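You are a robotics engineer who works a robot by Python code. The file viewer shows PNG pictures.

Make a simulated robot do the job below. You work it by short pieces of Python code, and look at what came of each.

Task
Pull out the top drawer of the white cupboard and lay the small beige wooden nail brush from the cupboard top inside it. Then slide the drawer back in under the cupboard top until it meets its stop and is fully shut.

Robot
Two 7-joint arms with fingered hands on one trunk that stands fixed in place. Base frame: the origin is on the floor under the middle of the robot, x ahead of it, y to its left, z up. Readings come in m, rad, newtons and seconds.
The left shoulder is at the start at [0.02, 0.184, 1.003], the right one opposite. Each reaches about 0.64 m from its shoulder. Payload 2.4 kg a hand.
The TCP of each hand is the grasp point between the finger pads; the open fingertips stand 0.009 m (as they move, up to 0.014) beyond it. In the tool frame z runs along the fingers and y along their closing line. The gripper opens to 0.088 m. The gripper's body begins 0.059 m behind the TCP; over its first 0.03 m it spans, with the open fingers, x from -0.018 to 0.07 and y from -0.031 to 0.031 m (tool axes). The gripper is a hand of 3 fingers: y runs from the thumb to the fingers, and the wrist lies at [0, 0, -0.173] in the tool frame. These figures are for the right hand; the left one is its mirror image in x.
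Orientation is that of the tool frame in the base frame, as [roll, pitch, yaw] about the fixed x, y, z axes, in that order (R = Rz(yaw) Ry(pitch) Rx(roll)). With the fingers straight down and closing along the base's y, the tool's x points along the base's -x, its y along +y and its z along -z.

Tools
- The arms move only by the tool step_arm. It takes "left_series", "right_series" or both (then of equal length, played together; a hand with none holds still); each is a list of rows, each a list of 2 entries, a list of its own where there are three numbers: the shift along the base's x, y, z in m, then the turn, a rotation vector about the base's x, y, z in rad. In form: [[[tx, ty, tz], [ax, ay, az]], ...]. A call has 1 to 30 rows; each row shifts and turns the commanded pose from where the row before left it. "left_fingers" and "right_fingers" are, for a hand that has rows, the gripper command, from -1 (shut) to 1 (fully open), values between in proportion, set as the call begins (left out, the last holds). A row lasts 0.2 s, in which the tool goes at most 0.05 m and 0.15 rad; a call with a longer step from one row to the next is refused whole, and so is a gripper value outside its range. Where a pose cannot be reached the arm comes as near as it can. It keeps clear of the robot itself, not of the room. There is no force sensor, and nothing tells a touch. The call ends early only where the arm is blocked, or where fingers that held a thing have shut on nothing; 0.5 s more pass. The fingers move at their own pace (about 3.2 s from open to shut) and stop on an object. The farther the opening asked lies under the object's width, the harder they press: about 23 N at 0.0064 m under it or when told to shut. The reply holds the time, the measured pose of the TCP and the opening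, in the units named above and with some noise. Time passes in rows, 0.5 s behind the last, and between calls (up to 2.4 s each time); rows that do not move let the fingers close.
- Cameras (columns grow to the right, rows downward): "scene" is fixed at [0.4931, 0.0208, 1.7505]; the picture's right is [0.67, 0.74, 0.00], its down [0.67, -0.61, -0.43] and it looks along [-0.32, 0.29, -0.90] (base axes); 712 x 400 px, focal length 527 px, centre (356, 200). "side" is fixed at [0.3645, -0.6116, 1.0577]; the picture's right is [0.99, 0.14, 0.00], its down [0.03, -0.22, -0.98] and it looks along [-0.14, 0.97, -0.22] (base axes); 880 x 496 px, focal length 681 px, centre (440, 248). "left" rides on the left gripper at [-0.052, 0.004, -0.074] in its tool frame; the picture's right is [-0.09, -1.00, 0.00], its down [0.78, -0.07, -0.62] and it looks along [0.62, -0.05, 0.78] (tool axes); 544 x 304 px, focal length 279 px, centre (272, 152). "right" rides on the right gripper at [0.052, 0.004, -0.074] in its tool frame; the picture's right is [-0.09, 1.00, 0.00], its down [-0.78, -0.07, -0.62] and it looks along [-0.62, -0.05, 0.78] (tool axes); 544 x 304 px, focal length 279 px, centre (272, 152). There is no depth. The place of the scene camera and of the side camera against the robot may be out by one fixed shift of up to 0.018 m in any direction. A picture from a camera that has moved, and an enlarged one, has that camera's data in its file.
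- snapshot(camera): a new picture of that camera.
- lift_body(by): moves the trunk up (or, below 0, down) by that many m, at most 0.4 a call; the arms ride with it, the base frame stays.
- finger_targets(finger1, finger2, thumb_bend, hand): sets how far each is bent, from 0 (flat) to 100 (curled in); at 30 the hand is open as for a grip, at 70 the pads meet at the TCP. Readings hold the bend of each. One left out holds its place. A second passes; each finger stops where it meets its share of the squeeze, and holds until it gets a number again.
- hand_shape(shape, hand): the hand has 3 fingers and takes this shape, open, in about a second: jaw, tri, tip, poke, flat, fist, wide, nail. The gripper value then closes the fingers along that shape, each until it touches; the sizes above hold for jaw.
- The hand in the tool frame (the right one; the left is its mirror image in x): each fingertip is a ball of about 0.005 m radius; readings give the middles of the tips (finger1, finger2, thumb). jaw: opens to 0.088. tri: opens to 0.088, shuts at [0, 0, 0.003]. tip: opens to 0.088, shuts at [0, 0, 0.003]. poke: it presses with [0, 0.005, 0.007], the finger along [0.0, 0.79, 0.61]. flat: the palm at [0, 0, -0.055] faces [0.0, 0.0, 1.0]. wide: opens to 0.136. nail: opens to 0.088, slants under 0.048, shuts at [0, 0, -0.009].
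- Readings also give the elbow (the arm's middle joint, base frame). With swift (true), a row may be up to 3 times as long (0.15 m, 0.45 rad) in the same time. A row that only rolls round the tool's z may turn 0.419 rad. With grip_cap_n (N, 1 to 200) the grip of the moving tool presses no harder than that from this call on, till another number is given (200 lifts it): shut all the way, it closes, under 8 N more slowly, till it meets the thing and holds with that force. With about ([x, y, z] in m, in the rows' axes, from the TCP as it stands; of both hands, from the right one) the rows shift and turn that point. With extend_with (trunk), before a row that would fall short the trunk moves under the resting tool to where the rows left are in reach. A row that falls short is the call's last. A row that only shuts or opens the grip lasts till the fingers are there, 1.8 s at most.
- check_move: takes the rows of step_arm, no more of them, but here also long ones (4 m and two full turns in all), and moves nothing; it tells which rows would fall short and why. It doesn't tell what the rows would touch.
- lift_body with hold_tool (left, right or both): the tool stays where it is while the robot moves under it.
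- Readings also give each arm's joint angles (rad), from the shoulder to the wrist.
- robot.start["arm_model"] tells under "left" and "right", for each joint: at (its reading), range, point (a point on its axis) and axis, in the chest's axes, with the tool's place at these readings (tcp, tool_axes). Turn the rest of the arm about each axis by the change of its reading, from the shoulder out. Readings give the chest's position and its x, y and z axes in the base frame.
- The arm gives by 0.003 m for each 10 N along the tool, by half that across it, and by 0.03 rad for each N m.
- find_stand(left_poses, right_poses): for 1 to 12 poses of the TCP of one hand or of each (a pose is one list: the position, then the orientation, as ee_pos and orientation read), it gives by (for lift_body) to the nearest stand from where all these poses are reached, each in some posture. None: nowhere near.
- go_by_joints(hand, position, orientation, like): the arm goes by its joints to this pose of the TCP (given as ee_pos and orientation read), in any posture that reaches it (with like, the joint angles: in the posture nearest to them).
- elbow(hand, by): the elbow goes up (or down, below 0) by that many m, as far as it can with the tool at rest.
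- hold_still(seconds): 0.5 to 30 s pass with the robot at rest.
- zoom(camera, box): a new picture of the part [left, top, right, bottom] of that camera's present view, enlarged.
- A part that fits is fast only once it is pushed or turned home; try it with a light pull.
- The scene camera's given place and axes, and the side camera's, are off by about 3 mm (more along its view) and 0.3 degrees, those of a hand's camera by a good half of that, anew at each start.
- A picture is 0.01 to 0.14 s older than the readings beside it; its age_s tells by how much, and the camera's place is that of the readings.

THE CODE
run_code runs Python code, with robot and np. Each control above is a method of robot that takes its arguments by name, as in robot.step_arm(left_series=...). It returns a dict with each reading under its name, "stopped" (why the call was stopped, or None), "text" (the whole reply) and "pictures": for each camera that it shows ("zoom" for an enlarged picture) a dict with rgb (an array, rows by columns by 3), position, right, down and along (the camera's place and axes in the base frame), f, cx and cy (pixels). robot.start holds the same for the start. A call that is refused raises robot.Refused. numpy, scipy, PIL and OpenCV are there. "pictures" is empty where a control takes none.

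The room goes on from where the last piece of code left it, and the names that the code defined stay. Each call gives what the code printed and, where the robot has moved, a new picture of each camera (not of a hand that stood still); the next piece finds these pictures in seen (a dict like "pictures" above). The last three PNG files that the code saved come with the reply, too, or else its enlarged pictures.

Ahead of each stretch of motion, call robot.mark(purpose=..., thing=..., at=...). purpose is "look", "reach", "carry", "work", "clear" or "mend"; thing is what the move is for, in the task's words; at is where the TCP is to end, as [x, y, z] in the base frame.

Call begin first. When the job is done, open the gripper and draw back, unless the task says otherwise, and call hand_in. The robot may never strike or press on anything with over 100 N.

Request:
begin()

```text
The code runs in /workdir/runs/start0.
clock: 0.0
left_ee_pos: [0.2094, 0.2868, 1.0324]
left_orientation: [3.141, -0.004, -3.141]
left_finger_gap: 0.0878
left_shape: jaw
left_bend: [30.0, 30.0, 30.0]
left_fingertips: [[-0.0077, 0.0491, 0.0026], [0.0085, 0.0489, 0.003], [-0.0002, -0.0503, 0.0025]]
left_joint angles: [2.96, -0.41, -0.895, 1.99, 0.405, -1.382, 0.59]
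left_elbow: [0.0774, 0.1061, 1.2253]
right_ee_pos: [0.2752, 0.0268, 1.0838]
right_orientation: [3.141, 0.001, -3.14]
right_finger_gap: 0.0881
right_shape: jaw
right_bend: [30.0, 30.0, 30.0]
right_fingertips: [[0.0078, 0.0494, 0.0035], [-0.0079, 0.0489, 0.0041], [0.0002, -0.0498, 0.0028]]
right_joint angles: [2.709, -0.105, 0.955, 1.124, -0.295, -1.67, -0.675]
right_elbow: [0.1338, -0.1404, 1.2072]
trunk travel left (down, up): [-0.216, 0.614]
chest position: [-0.0005, 0.0008, 1.0019]
chest axes: [[1.0, 0.0002, -0.0002], [-0.0002, 1.0, -0.0001], [0.0002, 0.0001, 1.0]]
at 0 s; pictures: scene, right, left, side
```

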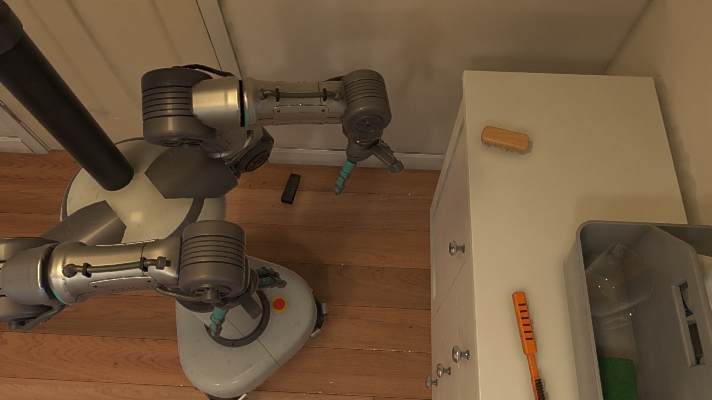

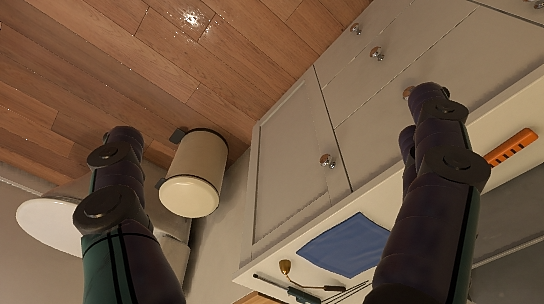

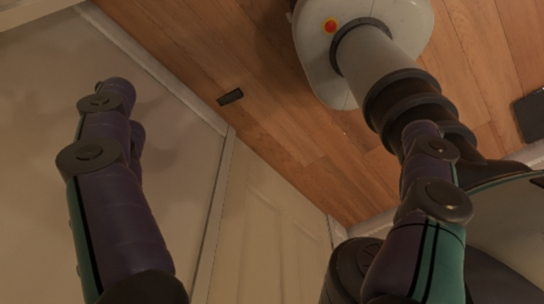

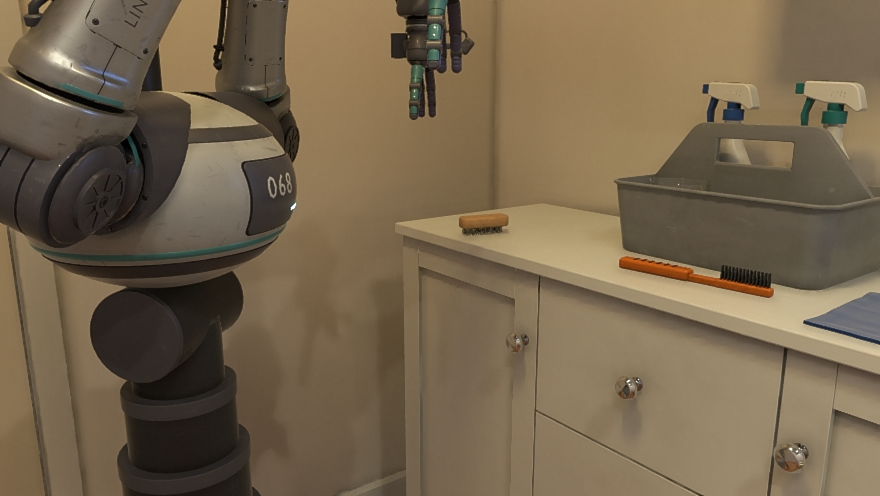

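```python
import numpy as np, json
from PIL import Image
S=robot.start
print(S.keys())
for c,p in S['pictures'].items():
    print(c,{k:(np.round(v,4).tolist() if k!='rgb' else v.shape) for k,v in p.items()})
print(json.dumps(S['arm_model'],default=lambda o:np.array(o).tolist()))
z1=robot.zoom(camera='side',box=[380,180,880,496])
z2=robot.zoom(camera='scene',box=[400,50,712,400])
z3=robot.zoom(camera='side',box=[440,190,540,250])
```

```text
dict_keys(['stopped', 'text', 'clock', 'left_ee_pos', 'left_orientation', 'left_finger_gap', 'left_shape', 'left_bend', 'left_fingertips', 'left_joint angles', 'left_elbow', 'right_ee_pos', 'right_orientation', 'right_finger_gap', 'right_shape', 'right_bend', 'right_fingertips', 'right_joint angles', 'right_elbow', 'trunk travel left (down, up)', 'chest position', 'chest axes', 'pictures', 'arm_model'])
scene {'position': [0.4931, 0.0208, 1.7505], 'right': [0.6707, 0.7417, 0.0], 'down': [0.6691, -0.6051, -0.4315], 'along': [-0.32, 0.2894, -0.9021], 'f': 526.9, 'cx': 356.0, 'cy': 200.0, 'age_s': 0.062, 'rgb': (400, 712, 3)}
right {'position': [0.2221, 0.0315, 1.1593], 'right': [0.0837, 0.9965, -0.0004], 'down': [0.7802, -0.0653, 0.6221], 'along': [0.6198, -0.0523, -0.783], 'f': 278.6, 'cx': 272.0, 'cy': 152.0, 'age_s': 0.035, 'rgb': (304, 544, 3)}
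left {'position': [0.2606, 0.2912, 1.1057], 'right': [0.0842, -0.9965, 0.0016], 'down': [-0.7789, -0.0647, 0.6238], 'along': [-0.6215, -0.0537, -0.7816], 'f': 278.6, 'cx': 272.0, 'cy': 152.0, 'age_s': 0.019, 'rgb': (304, 544, 3)}
side {'position': [0.3645, -0.6116, 1.0577], 'right': [0.9896, 0.1441, 0.0], 'down': [0.0318, -0.2187, -0.9753], 'along': [-0.1405, 0.9651, -0.221], 'f': 681.4, 'cx': 440.0, 'cy': 248.0, 'age_s': 0.075, 'rgb': (496, 880, 3)}
{"left": {"at": [2.96008, -0.40998, -0.89518, 1.9895, 0.40422, -1.3816, 0.58992], "range": [[-1.15192, 2.96706], [-0.40143, 2.56563], [-2.56563, 2.56563], [0.03491, 2.51327], [-2.86234, 2.86234], [-2.00713, 2.00713], [-3.00197, 3.00197]], "point": [[0.0198, 0.1231, 0.0002], [0.0198, 0.1843, 0.0002], [0.0317, 0.1557, 0.065], [0.077, 0.1077, 0.2211], [0.1267, 0.1634, 0.2313], [0.2086, 0.2859, 0.2027], [0.2086, 0.2858, 0.1477]], "axis": [[0.0, -1.0, -0.0001], [-0.9836, 0.0, 0.1804], [-0.1654, 0.3987, -0.9021], [-0.7225, 0.5735, 0.386], [-0.546, -0.8159, 0.1903], [0.8311, -0.5561, 0.0002], [0.0011, 0.002, 1.0]], "slides": [false, false, false, false, false, false, false], "tcp": [0.2085, 0.2855, 0.0296], "tool_axes": [[-1.0, -0.0001, 0.0011], [-0.0001, 1.0, -0.002], [-0.0011, -0.002, -1.0]]}, "right": {"at": [2.70893, -0.10489, 0.95487, 1.12469, -0.29444, -1.67063, -0.67474], "range": [[-1.15192, 2.96706], [-0.40143, 2.56563], [-2.56563, 2.56563], [0.03491, 2.51327], [-2.86234, 2.86234], [-2.00713, 2.00713], [-3.00197, 3.00197]], "point": [[0.0198, -0.1232, 0.0002], [0.0198, -0.1844, 0.0002], [0.0497, -0.1769, 0.065], [0.1323, -0.1381, 0.2078], [0.1805, -0.0899, 0.2399], [0.2737, 0.0269, 0.2552], [0.2738, 0.0269, 0.2002]], "axis": [[0.0, -1.0, -0.0001], [0.9079, 0.0, -0.4191], [0.4168, 0.1046, 0.903], [-0.7664, 0.5745, 0.2873],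 [0.6207, 0.7775, 0.1013], [0.7814, -0.624, 0.0015], [0.0021, 0.0003, -1.0]], "slides": [false, false, false, false, false, false, false], "tcp": [0.2741, 0.0269, 0.0821], "tool_axes": [[-1.0, -0.0009, -0.0021], [-0.0009, 1.0, 0.0003], [0.0021, 0.0003, -1.0]]}}
at 0 s; pictures: 002_zoom.png, 003_zoom.png, 004_zoom.png
```

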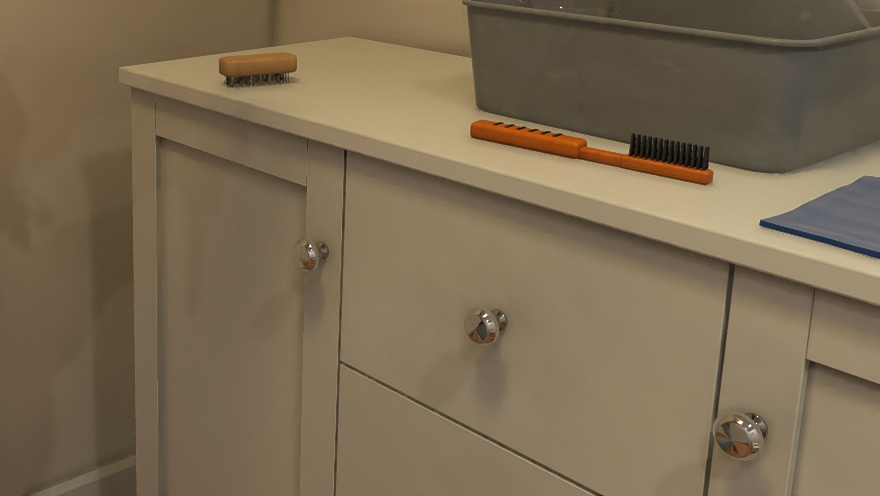

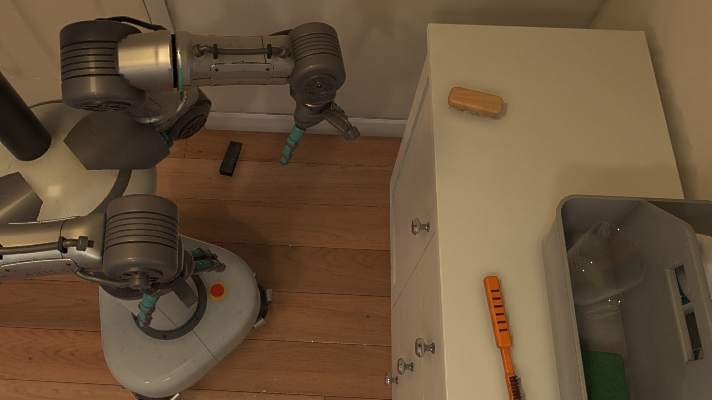

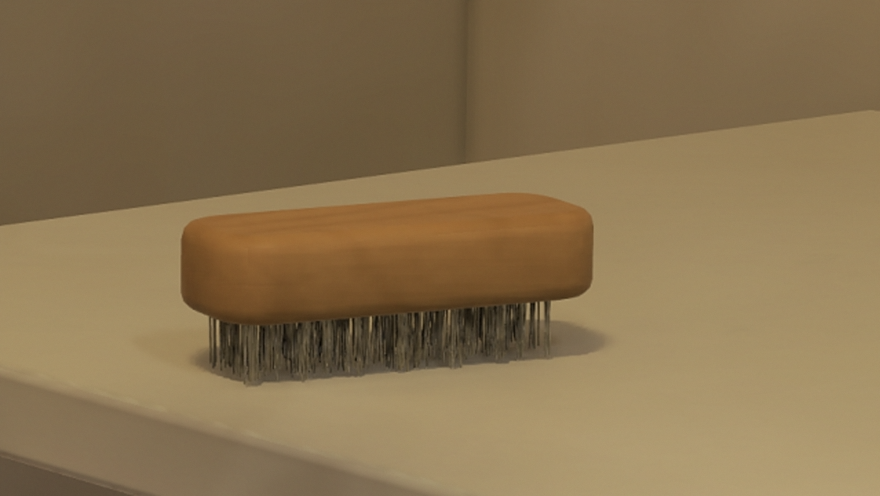

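```python
def ray(p,u,v):
    d=np.array(p['along'])+np.array(p['right'])*(u-p['cx'])/p['f']+np.array(p['down'])*(v-p['cy'])/p['f']
    return np.array(p['position']),d/np.linalg.norm(d)
def tri(*rs):
    A=np.zeros((3,3));b=np.zeros(3)
    for o,d in rs:
        M=np.eye(3)-np.outer(d,d);A+=M;b+=M@o
    x=np.linalg.solve(A,b)
    return x,[round(float(np.linalg.norm(np.cross(x-o,d))),4) for o,d in rs]
def proj(p,X):
    d=np.array(X)-np.array(p['position']);z=d@np.array(p['along'])
    return np.array([p['cx']+p['f']*(d@np.array(p['right']))/z,p['cy']+p['f']*(d@np.array(p['down']))/z])
def onz(r,z):
    o,d=r;return o+d*(z-o[2])/d[2]
def Z(c,box):
    return robot.zoom(camera=c,box=box)['pictures']['zoom']
np.set_printoptions(precision=4,suppress=True)
zb_side=z3['pictures']['zoom']
zb_scene=Z('scene',[450,60,630,161])
zk_scene=Z('scene',[410,325,530,393])
zk_side=Z('side',[570,355,690,423])
for z in (zb_side,zb_scene,zk_scene,zk_side): print({k:(v if k!='rgb' else v.shape) for k,v in z.items()})
```

```text
{'position': array([ 0.3645, -0.6116,  1.0577]), 'right': array([0.9896, 0.1441, 0.    ]), 'down': array([ 0.0318, -0.2187, -0.9753]), 'along': array([-0.1405,  0.9651, -0.221 ]), 'f': 5632.7, 'cx': 26.7, 'cy': 479.5, 'age_s': 0.075, 'rgb': (496, 880, 3)}
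{'position': array([0.4931, 0.0208, 1.7505]), 'right': array([0.6707, 0.7417, 0.    ]), 'down': array([ 0.6691, -0.6051, -0.4315]), 'along': array([-0.32  ,  0.2894, -0.9021]), 'f': 2084.1, 'cx': -371.8, 'cy': 554.0, 'age_s': 0.062, 'rgb': (400, 712, 3)}
{'position': array([0.4931, 0.0208, 1.7505]), 'right': array([0.6707, 0.7417, 0.    ]), 'down': array([ 0.6691, -0.6051, -0.4315]), 'along': array([-0.32  ,  0.2894, -0.9021]), 'f': 3099.3, 'cx': -314.6, 'cy': -735.3, 'age_s': 0.062, 'rgb': (400, 712, 3)}
{'position': array([ 0.3645, -0.6116,  1.0577]), 'right': array([0.9896, 0.1441, 0.    ]), 'down': array([ 0.0318, -0.2187, -0.9753]), 'along': array([-0.1405,  0.9651, -0.221 ]), 'f': 4970.0, 'cx': -945.9, 'cy': -780.5, 'age_s': 0.075, 'rgb': (496, 880, 3)}
at 0 s; pictures: 005_zoom.png, 006_zoom.png, 007_zoom.png
```

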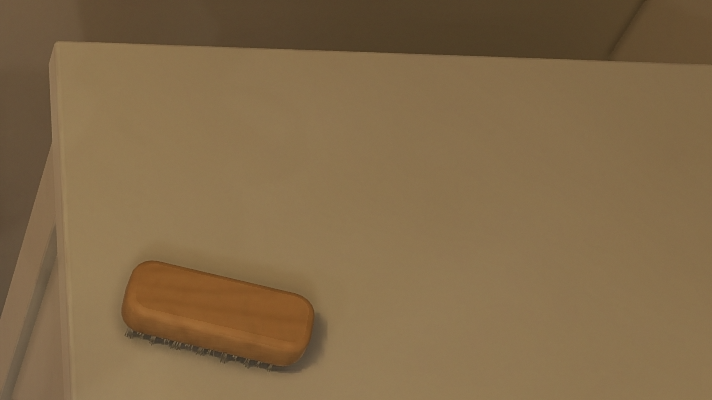

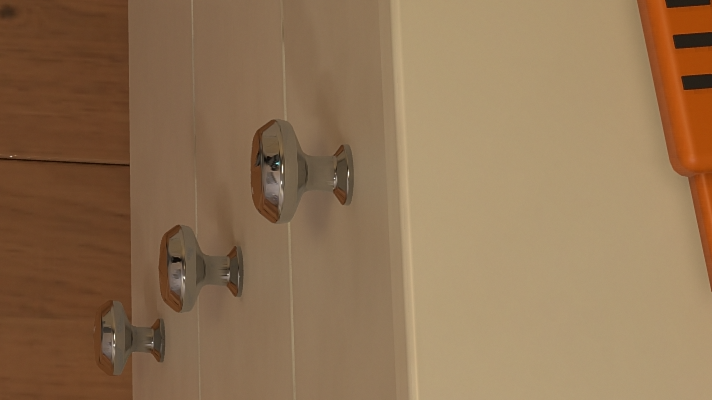

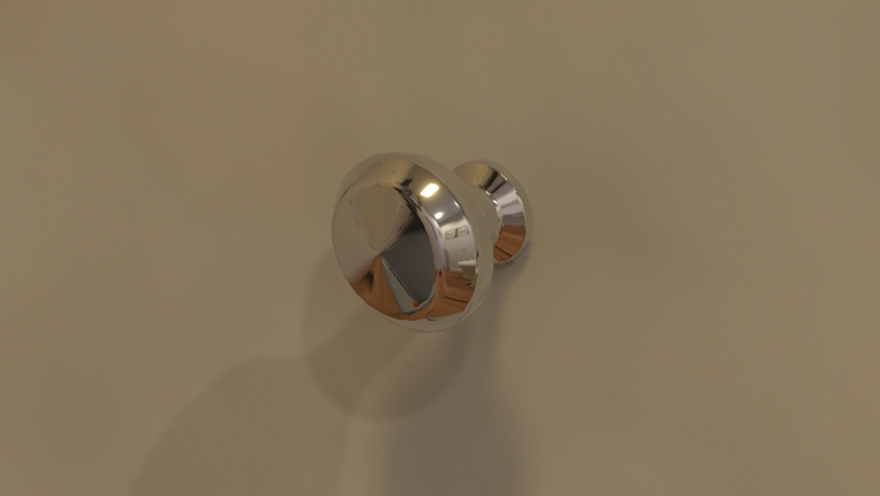

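```python
P=S['pictures'];sc=P['scene'];sd=P['side'];rc=P['right']
print('knob head',tri(ray(zk_scene,277,171),ray(zk_side,414,242)))
print('knob base',tri(ray(zk_scene,346,175),ray(zk_side,492,211)))
print('corner FL',tri(ray(zb_scene,57,42),ray(sd,395.5,223)))
print('corner BL',tri(ray(sc,653,77),ray(sd,542,203)))
print('brush top c',tri(ray(zb_scene,222,305),ray(zb_side,388,215)))
print('door knob L',tri(ray(sc,453,248),ray(sd,514,342)))
print('orange end',tri(ray(sc,519,293),ray(sd,624,259)), tri(ray(sc,519,293),ray(sd,624,259),ray(rc,533,135)))
zs1=z1['pictures']['zoom']
print('door knob R', tri(ray(sd,790,457),ray(rc,326,160)))
zr=Z('right',[290,0,544,220])
zr2=Z('right',[370,60,460,130])
zs=Z('side',[380,200,480,260])
```

```text
knob head (array([0.4951, 0.2902, 0.6612]), [0.002, 0.002])
knob base (array([0.5117, 0.3068, 0.6613]), [0.0021, 0.0021])
corner FL (array([0.0789, 0.7257, 0.8005]), [0.0007, 0.0007])
corner BL (array([0.3752, 1.0265, 0.8012]), [0.0016, 0.0016])
brush top c (array([0.2666, 0.6377, 0.835 ]), [0.0017, 0.0017])
door knob L (array([0.3343, 0.4504, 0.6602]), [0.0018, 0.0018])
orange end (array([0.4968, 0.4153, 0.8146]), [0.0017, 0.0017]) (array([0.4973, 0.4117, 0.8135]), [0.0037, 0.0032, 0.0053])
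door knob R (array([0.6486, 0.1214, 0.6649]), [0.0008, 0.0008])
at 0 s; pictures: 008_zoom.png, 009_zoom.png, 010_zoom.png
```

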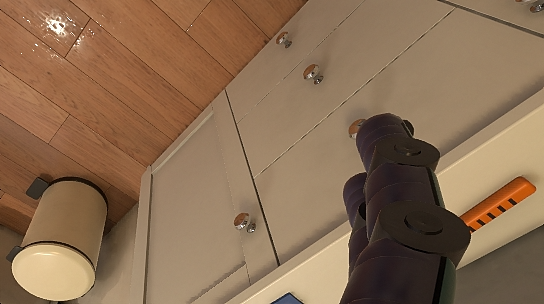

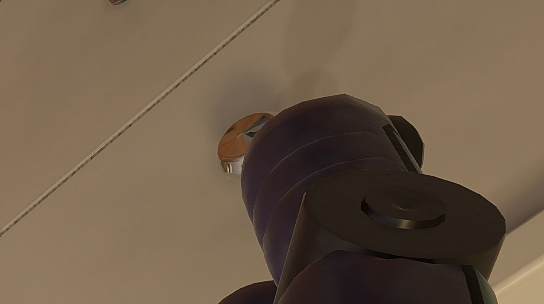

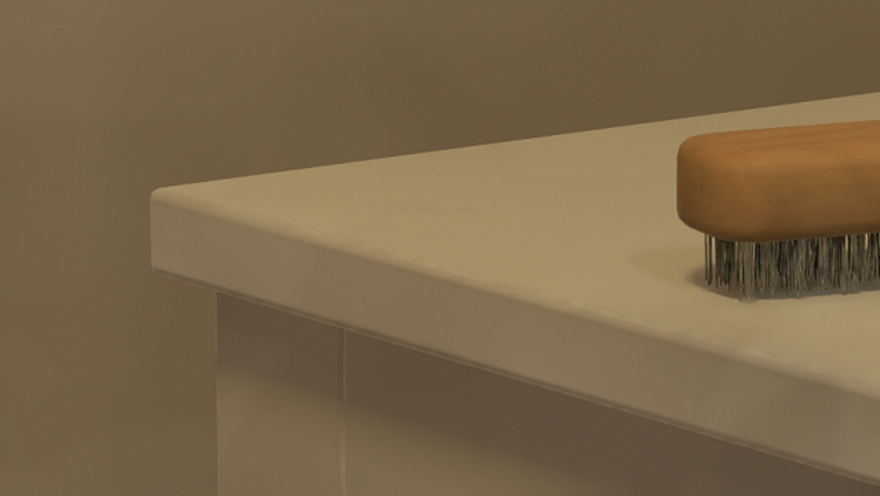

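```python
from scipy.spatial.transform import Rotation as Rot
from PIL import ImageDraw
def Rof(o): return Rot.from_euler('xyz',o).as_matrix()
def tips(st,h):
    R=Rof(st[h+'_orientation']);return [np.array(st[h+'_ee_pos'])+R@np.array(t) for t in st[h+'_fingertips']]
def draw(p,pts,name,r=4,col='red'):
    im=Image.fromarray(np.array(p['rgb']).astype(np.uint8));d=ImageDraw.Draw(im)
    for X in pts:
        u,v=proj(p,X);d.ellipse([u-r,v-r,u+r,v+r],outline=col)
    if name: im.save(name)
    return im
tl=tips(S,'left');tr=tips(S,'right')
for X in tl+tr: print(X,proj(sc,X),proj(sd,X))
za=Z('side',[370,40,520,125])
zb=Z('scene',[310,130,430,198])
zc=Z('scene',[180,255,330,340])
draw(za,tl+tr,'a.png');draw(zb,tl+tr,'b.png');draw(zc,tl+tr,'c.png')
for X in tl+tr: print(proj(za,X),proj(zb,X),proj(zc,X))
```

```text
[0.2171 0.3359 1.0298] [386.8483 159.1103] [433.2169 114.303 ]
[0.2009 0.3357 1.0295] [379.6939 152.7076] [421.6312 114.5046]
[0.2096 0.2365 1.0299] [336.2257 193.935 ] [414.9969 116.5671]
[0.2673 0.0762 1.0803] [272.0841 279.5466] [442.9852  70.0879]
[0.283  0.0757 1.0797] [279.3121 288.5386] [458.7316  70.6081]
[ 0.2751 -0.023   1.081 ] [213.5615 335.1208] [435.654   65.3403]
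[371.2206 433.5719] [455.0542 171.281 ] [ 976.4669 -451.2199]
[303.6172 434.7483] [412.9709 133.6192] [ 942.7994 -481.35  ]
[264.9056 446.7833] [157.2849 376.1248] [ 738.2457 -287.3408]
[428.2185 175.5751] [-220.005   879.7043] [436.4065 115.5325]
[520.0997 178.6103] [-177.4893  932.5965] [470.4198 157.8473]
[385.4408 147.8724] [-564.2435 1206.5997] [161.009  377.0551]
at 0 s; pictures: a.png, b.png, c.png
```

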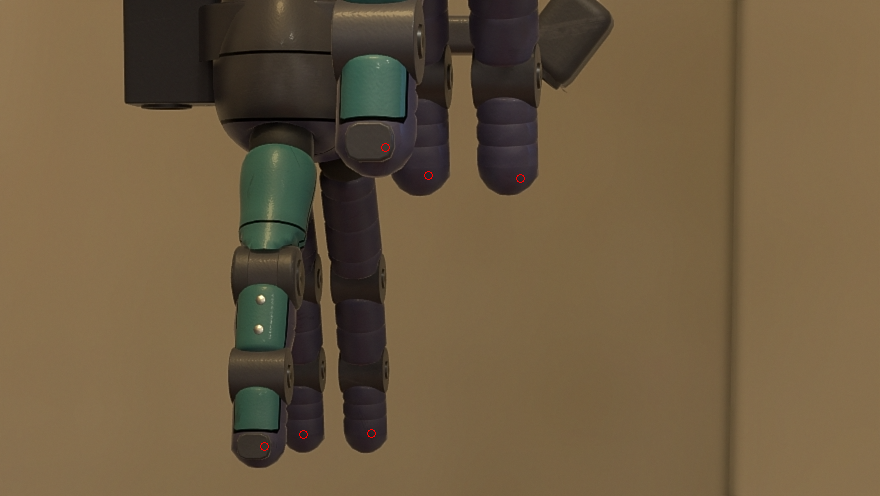

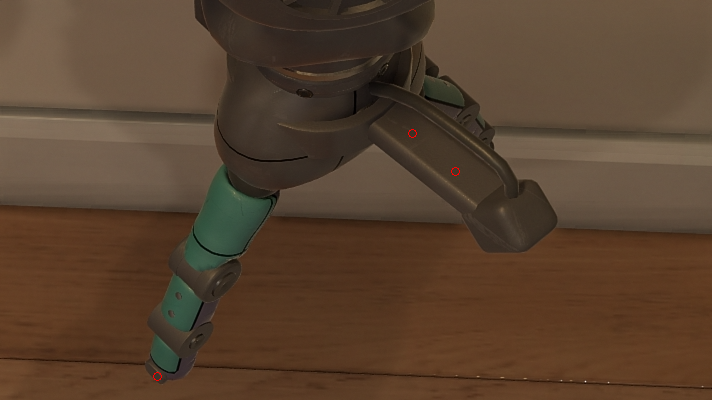

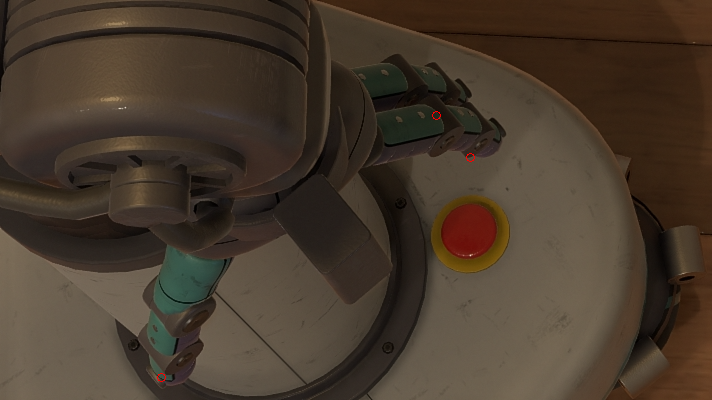

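```python
for nm,X,r in [('lthumb',tl[2],(ray(za,258,443),ray(zb,171,362))),('rf2',tr[1],(ray(za,508,168),ray(zc,484,140))),('rthumb',tr[2],(ray(za,376,142),ray(zc,174,367)))]:
    x,e=tri(*r);print(nm,x-X,e)
# front edge of top
for uv in [(464,71),(470,200),(480,399)]:
    print('sc',onz(ray(sc,*uv),0.8005))
for uv in [(402,30),(420,380)]: print('zk',onz(ray(zk_scene,*uv),0.8005))
zd=Z('side',[500,250,880,465])
zt=Z('side',[520,255,640,323])
zu=Z('side',[740,320,880,399])
```

```text
lthumb [-0.0015  0.0052  0.0003] [0.0009, 0.0009]
rf2 [-0.0018  0.0057  0.0017] [0.0009, 0.0009]
rthumb [-0.0008  0.0039  0.0006] [0.0012, 0.0012]
sc [0.08   0.724  0.8005]
sc [0.3089 0.4946 0.8005]
sc [0.5739 0.2308 0.8005]
zk [0.4934 0.3142 0.8005]
zk [0.5648 0.2431 0.8005]
at 0 s; pictures: 014_zoom.png, 015_zoom.png, 016_zoom.png
```

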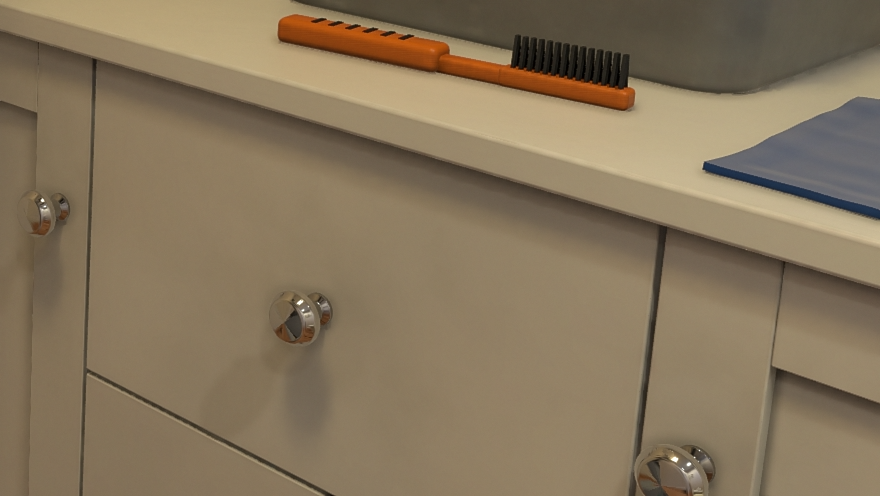

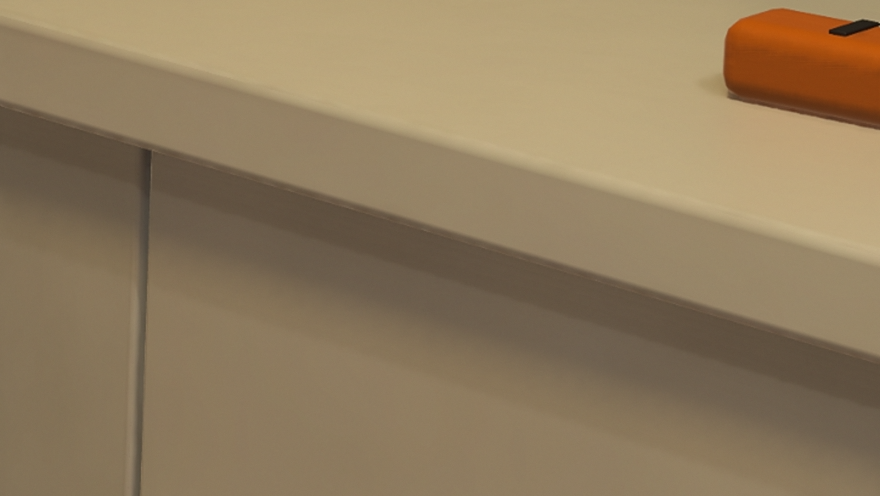

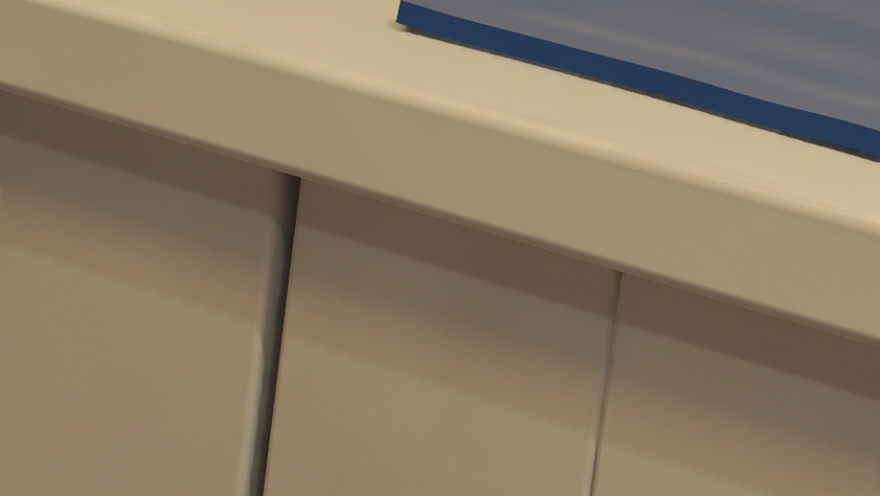

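```python
SH=np.array([-0.0014,0.005,0.001])
a=np.radians(45.05)
N=np.array([np.cos(a),np.sin(a),0]);T=np.array([-np.sin(a),np.cos(a),0]);U=np.array([0,0,1.])
C=np.array([N,T,U])
def toC(X): return C@np.array(X)
def frC(n,t,z): return n*N+t*T+z*U
def rayc(p,u,v):
    o,d=ray(p,u,v);return o-SH,d
def onpl(r,nn,c):
    o,d=r;return o+d*(c-o@nn)/(d@nn)
kh=tri(rayc(zk_scene,277,171),rayc(zk_side,414,242))[0];print('knob head',kh,toC(kh))
for uv in [(251,170),(275,119),(280,223),(296,172),(307,173),(320,156),(320,190),(334,174),(346,144),(348,206),(353,175)]:
    print(uv,toC(onz(rayc(zk_scene,*uv),kh[2])))
for uv in [(95,60),(87,371),(663,227),(635,490),(325,493)]:
    print('drawer',uv,toC(onpl(rayc(zd,*uv),N,0.577)))
for uv in [(400,152),(430,333),(380,255)]:
    print('knob',uv,toC(onpl(rayc(zk_side,*uv),N,toC(kh)[0])))
for uv in [(152,190),(152,270)]:
    print('top',uv,toC(onpl(rayc(zs,*uv),N,0.566)))
zb2=Z('scene',[470,115,550,165])
```

```text
knob head [0.4965 0.2852 0.6602] [ 0.5526 -0.1498  0.6602]
(251, 170) [ 0.5449 -0.1516  0.6602]
(275, 119) [ 0.5536 -0.134   0.6602]
(280, 223) [ 0.5542 -0.1686  0.6602]
(296, 172) [ 0.5602 -0.1515  0.6602]
(307, 173) [ 0.564  -0.1516  0.6602]
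(320, 156) [ 0.5686 -0.1457  0.6602]
(320, 190) [ 0.5682 -0.157   0.6602]
(334, 174) [ 0.5732 -0.1515  0.6602]
(346, 144) [ 0.5777 -0.1412  0.6602]
(348, 206) [ 0.5775 -0.1619  0.6602]
(353, 175) [ 0.5796 -0.1515  0.6602]
drawer (95, 60) [0.577  0.0503 0.7734]
drawer (87, 371) [0.577  0.0479 0.5416]
drawer (663, 227) [ 0.577  -0.3437  0.7732]
drawer (635, 490) [ 0.577  -0.3454  0.6303]
drawer (325, 493) [ 0.577  -0.1598  0.5416]
knob (400, 152) [ 0.5526 -0.1429  0.6763]
knob (430, 333) [ 0.5526 -0.1524  0.6429]
knob (380, 255) [ 0.5526 -0.1398  0.6542]
top (152, 190) [0.566  0.4536 0.7996]
top (152, 270) [0.566  0.4541 0.7794]
at 0 s; pictures: 017_zoom.png
```

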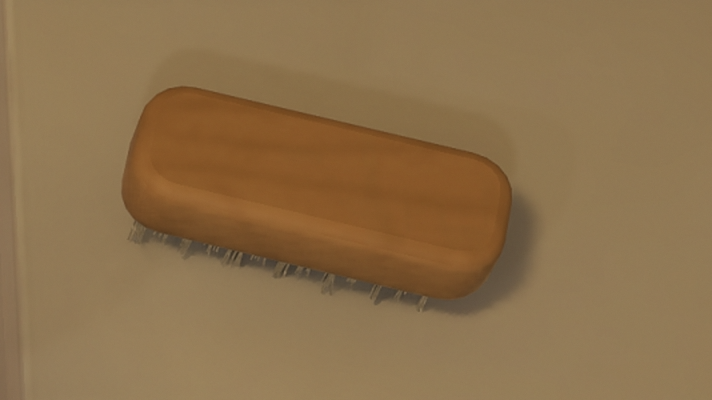

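```python
import cv2
from scipy.optimize import least_squares
def mask_hull(p):
    rgb=np.array(p['rgb']).astype(np.uint8);hsv=cv2.cvtColor(rgb,cv2.COLOR_RGB2HSV)
    m=((hsv[...,1]>140)&(hsv[...,0]<17)).astype(np.uint8)
    m=cv2.morphologyEx(m,cv2.MORPH_OPEN,np.ones((7,7),np.uint8))
    cs,_=cv2.findContours(m,cv2.RETR_EXTERNAL,cv2.CHAIN_APPROX_NONE)
    c=max(cs,key=cv2.contourArea);return cv2.convexHull(c)[:,0,:].astype(float)
H=[(zb2,mask_hull(zb2)),(zb_side,mask_hull(zb_side))]
ang=np.linspace(0,2*np.pi,48,endpoint=False);D=np.c_[np.cos(ang),np.sin(ang)]
def boxpts(x):
    cx,cy,cz,yaw,L,W,Hh,r,r2=x[:9];pts=[]
    for sx in(-1,1):
     for sy in(-1,1):
      for sz in(-1,1):
        for al in np.linspace(0,np.pi/2,7):
          for be in np.linspace(0,np.pi/2,6):
            rr=r-r2+r2*np.cos(be)
            pts.append([sx*(L/2-r+rr*np.cos(al)),sy*(W/2-r+rr*np.sin(al)),sz*(Hh/2-r2+r2*np.sin(be))])
    return np.array(pts)@Rot.from_euler('z',yaw).as_matrix().T+[cx,cy,cz]
def projs(p,X):
    d=X-np.array(p['position']);z=d@np.array(p['along'])
    return np.c_[p['cx']+p['f']*(d@np.array(p['right']))/z,p['cy']+p['f']*(d@np.array(p['down']))/z]
def res(x):
    X=boxpts(x)+SH;out=[]
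    for i,(p,h) in enumerate(H):
        uv=projs(p,X+(1 if i else -1)*x[9]*np.array([1,0,0]));out+=list((uv@D.T).max(0)-(h@D.T).max(0))
    return np.array(out)
f=least_squares(res,[0.268,0.633,0.824,0.6,0.09,0.035,0.02,0.01,0.004,0],x_scale=0.01)
print(f.x,np.degrees(f.x[3]),np.abs(f.fun).mean());BR=f.x.copy()
im=np.array(zb2['rgb']).astype(np.uint8).copy();cv2.polylines(im,[H[0][1].astype(np.int32)],True,(255,0,0));Image.fromarray(im).save('a.png')
im=np.array(zb_side['rgb']).astype(np.uint8).copy();cv2.polylines(im,[H[1][1].astype(np.int32)],True,(255,0,0));Image.fromarray(im).save('b.png')
AM=S['arm_model']
def fk(h,q,chest=np.array([0,0,1.002])):
    m=AM[h];R=np.eye(3);t=np.zeros(3);pts=[];axs=[]
    for i in range(7):
        p=np.array(m['point'][i]);ax=np.array(m['axis'][i]);ax=ax/np.linalg.norm(ax)
        pts.append(R@p+t+chest);axs.append(R@ax)
        Ri=Rot.from_rotvec(ax*(q[i]-m['at'][i])).as_matrix()
        t=t+R@(p-Ri@p);R=R@Ri
    return R@np.array(m['tcp'])+t+chest,R@np.array(m['tool_axes']).T,np.array(pts),np.array(axs)
for h in('left','right'):
    print(fk(h,S[h+'_joint angles'])[:3])
    print(fk(h,np.zeros(7))[:3])
```

```text
[ 0.2675  0.6334  0.8247  0.5604  0.0953  0.0364  0.0192  0.0125  0.0035
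 -0.0012] 32.110632840491576 0.5302427841300905
(array([0.2085, 0.2853, 1.0315]), array([[-1.    , -0.0004, -0.0011],
       [-0.0004,  1.    , -0.0031],
       [ 0.0011, -0.0031, -1.    ]]), array([[0.0198, 0.1231, 1.0022],
       [0.0198, 0.1843, 1.0022],
       [0.0317, 0.1557, 1.067 ],
       [0.077 , 0.1077, 1.2231],
       [0.1267, 0.1634, 1.2332],
       [0.2086, 0.2859, 1.2046],
       [0.2086, 0.2857, 1.1496]]))
(array([0.0198, 0.1843, 0.3691]), array([[ 0.    ,  1.    ,  0.0001],
       [ 1.    , -0.    ,  0.    ],
       [ 0.    ,  0.0001, -1.    ]]), array([[ 0.0198,  0.1231,  1.0022],
       [ 0.0198,  0.1843,  1.0022],
       [ 0.0198,  0.1843,  0.9304],
       [-0.0064,  0.1843,  0.7629],
       [ 0.0198,  0.1843,  0.6923],
       [ 0.0198,  0.1844,  0.5422],
       [ 0.0198,  0.1844,  0.4872]]))
(array([0.2743, 0.027 , 1.0842]), array([[-1.    , -0.0011,  0.0034],
       [-0.0011,  1.    ,  0.0009],
       [-0.0034,  0.0009, -1.    ]]), array([[ 0.0198, -0.1232,  1.0022],
       [ 0.0198, -0.1844,  1.0022],
       [ 0.0497, -0.1769,  1.067 ],
       [ 0.1323, -0.1381,  1.2098],
       [ 0.1805, -0.0899,  1.2419],
       [ 0.2737,  0.0269,  1.2573],
       [ 0.2738,  0.0269,  1.2023]]))
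(array([ 0.02  , -0.1844,  0.369 ]), array([[-0.    ,  1.    ,  0.0002],
       [ 1.    ,  0.    ,  0.0001],
       [ 0.0001,  0.0002, -1.    ]]), array([[ 0.0198, -0.1232,  1.0022],
       [ 0.0198, -0.1844,  1.0022],
       [ 0.0198, -0.1844,  0.9304],
       [-0.0064, -0.1844,  0.763 ],
       [ 0.0199, -0.1844,  0.6924],
       [ 0.02  , -0.1844,  0.5421],
       [ 0.02  , -0.1844,  0.4871]]))
at 0 s; pictures: a.png, b.png
```

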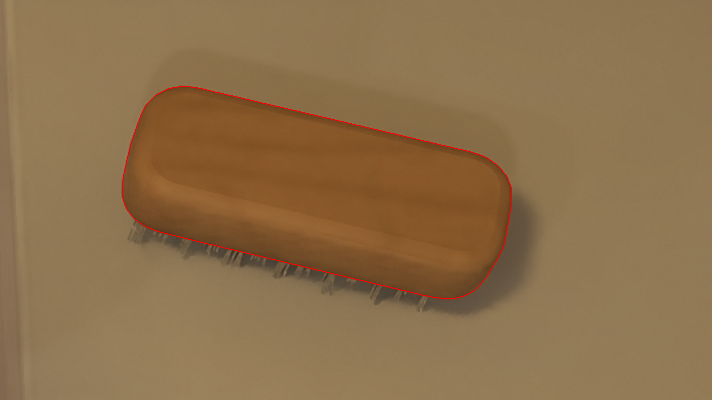

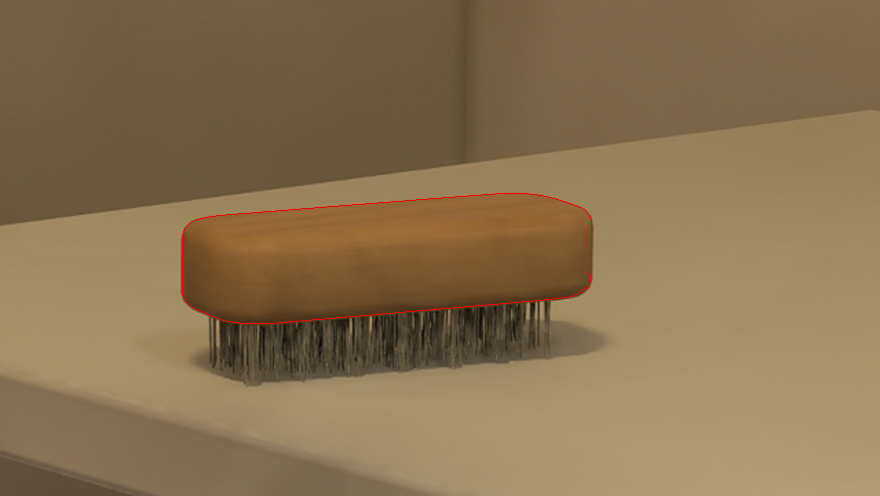

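```python
def Rzy(z,y):
    z=np.array(z,float);z/=np.linalg.norm(z);y=np.array(y,float);y=y-z*(y@z);y/=np.linalg.norm(y)
    return np.c_[np.cross(y,z),y,z]
def Rtilt(yaw,th):  # fingers lean th from straight down towards heading yaw (deg); camera on the upper side
    yaw,th=np.radians([yaw,th]);h=np.array([np.cos(yaw),np.sin(yaw),0]);l=np.array([-h[1],h[0],0])
    return Rzy(h*np.sin(th)-U*np.cos(th),l)
def eul(R): return Rot.from_matrix(R).as_euler('xyz')
LIM=np.array(AM['left']['range'])
def ik(p,R,zc,sw,q0,h='left'):
    ch=np.array([0,0,zc]);sh=np.array([0.0198,0.1843,zc]);w=p-0.173*R[:,2]
    ax=(w-sh)/np.linalg.norm(w-sh);up=U-ax*(ax@U);up/=np.linalg.norm(up);lf=np.cross(up,ax)
    want=np.cos(sw)*up+np.sin(sw)*lf
    def r(q):
        pp,RR,pts,axs=fk(h,q,ch);e=pts[3]-sh;e=e-ax*(e@ax);e/=np.linalg.norm(e)+1e-9
        return np.r_[(pp-p)*10,Rot.from_matrix(RR@R.T).as_rotvec(),(e-want)*0.3]
    f=least_squares(r,np.clip(q0,LIM[:,0]+1e-3,LIM[:,1]-1e-3),bounds=(LIM[:,0],LIM[:,1]))
    return f.x,np.linalg.norm(f.fun),fk(h,f.x,ch)[2]
KN=np.array([0.5545,-0.1500,0.6600])
q0=np.array([1.5,0.3,-1.3,1.2,0.4,-0.8,0.6])
for zc_ in (0.90,):
  for yaw,th in [(45,90),(45,65),(25,70)]:
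    R=Rtilt(yaw,th)
    for pull in (0,0.23):
        for sw in (30,60,90,120):
            q,e,pts=ik(frC(KN[0]-pull+0.004,KN[1],KN[2]),R,zc_,np.radians(sw),q0)
            print(zc_,yaw,th,pull,sw,q.round(2),round(e,3),'elbow',pts[3].round(3))
pose=lambda p,R:[float(v) for v in np.r_[p,eul(R)]]
ps=[pose(frC(0.558,-0.15,0.66),Rtilt(45,70)),pose(frC(0.328,-0.15,0.66),Rtilt(45,70)),pose(BR[:3],Rtilt(32,35)),pose(frC(0.48,-0.17,0.585),Rtilt(-30,35))]
print(robot.find_stand(left_poses=ps)['text'])
for p in ps: print(robot.find_stand(left_poses=[p])['text'])
```

```text
0.9 45 90 0 30 [1.39 0.18 0.47 0.96 0.48 1.41 1.01] 0.0 elbow [0.249 0.215 0.835]
0.9 45 90 0 60 [1.23 0.35 0.98 0.96 0.05 1.48 0.76] 0.0 elbow [0.234 0.246 0.809]
0.9 45 90 0 90 [ 0.99  0.42  1.54  0.96 -0.39  1.44  0.51] 0.0 elbow [0.211 0.258 0.775]
0.9 45 90 0 120 [ 0.75  0.36  2.11  0.96 -0.81  1.3   0.3 ] 0.0 elbow [0.188 0.248 0.74 ]
0.9 45 90 0.23 30 [ 1.53 -0.39  0.36  1.6   1.16  1.95  1.48] 0.0 elbow [0.236 0.085 0.866]
0.9 45 90 0.23 60 [ 1.51 -0.29  0.46  1.62  1.04  2.01  1.43] 0.122 elbow [0.244 0.104 0.862]
0.9 45 90 0.23 90 [ 1.51 -0.25  0.5   1.65  1.    2.01  1.41] 0.263 elbow [0.247 0.113 0.863]
0.9 45 90 0.23 120 [ 1.51 -0.22  0.52  1.66  0.97  2.01  1.4 ] 0.39 elbow [0.248 0.119 0.864]
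0.9 45 65 0 30 [1.67 0.27 0.45 1.23 0.79 1.08 0.85] 0.0 elbow [0.255 0.236 0.9  ]
0.9 45 65 0 60 [1.47 0.49 0.96 1.23 0.47 1.27 0.58] 0.0 elbow [0.239 0.277 0.863]
0.9 45 65 0 90 [1.15 0.57 1.56 1.23 0.13 1.36 0.28] 0.0 elbow [0.216 0.292 0.812]
0.9 45 65 0 120 [ 0.83  0.49  2.17  1.23 -0.22  1.34 -0.04] 0.0 elbow [0.193 0.278 0.762]
0.9 45 65 0.23 30 [ 1.82 -0.26  0.52  1.87  1.21  1.56  1.44] 0.0 elbow [0.246 0.109 0.934]
0.9 45 65 0.23 60 [1.57 0.05 0.83 1.87 0.88 1.93 1.22] 0.0 elbow [0.26  0.178 0.881]
0.9 45 65 0.23 90 [1.46 0.17 0.96 1.9  0.71 2.01 1.09] 0.108 elbow [0.256 0.205 0.859]
0.9 45 65 0.23 120 [1.4  0.26 1.05 1.93 0.61 2.01 1.  ] 0.244 elbow [0.251 0.224 0.848]
0.9 25 70 0 30 [1.7  0.43 0.41 1.44 0.24 1.03 1.03] 0.0 elbow [0.243 0.275 0.904]
0.9 25 70 0 60 [1.45 0.69 0.95 1.44 0.05 1.08 0.63] 0.0 elbow [0.215 0.32  0.862]
0.9 25 70 0 90 [ 1.03  0.78  1.64  1.44 -0.14  1.06  0.22] 0.0 elbow [0.182 0.334 0.804]
0.9 25 70 0 120 [ 0.63  0.65  2.32  1.44 -0.31  0.98 -0.18] 0.0 elbow [0.153 0.313 0.747]
0.9 25 70 0.23 30 [ 1.76 -0.2   0.44  2.08  0.78  1.7   1.49] 0.0 elbow [0.253 0.127 0.921]
0.9 25 70 0.23 60 [1.53 0.17 0.73 2.08 0.43 1.97 1.1 ] 0.0 elbow [0.257 0.207 0.87 ]
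0.9 25 70 0.23 90 [ 1.15  0.48  1.16  2.1  -0.07  2.01  0.56] 0.056 elbow [0.22  0.272 0.8  ]
0.9 25 70 0.23 120 [ 0.68  0.51  1.65  2.08 -0.49  1.94  0.09] 0.0 elbow [0.161 0.278 0.73 ]
by: -0.1
by: -0.2
by: -0.1
by: 0.0
by: -0.2
at 0 s; pictures: scene, side
```

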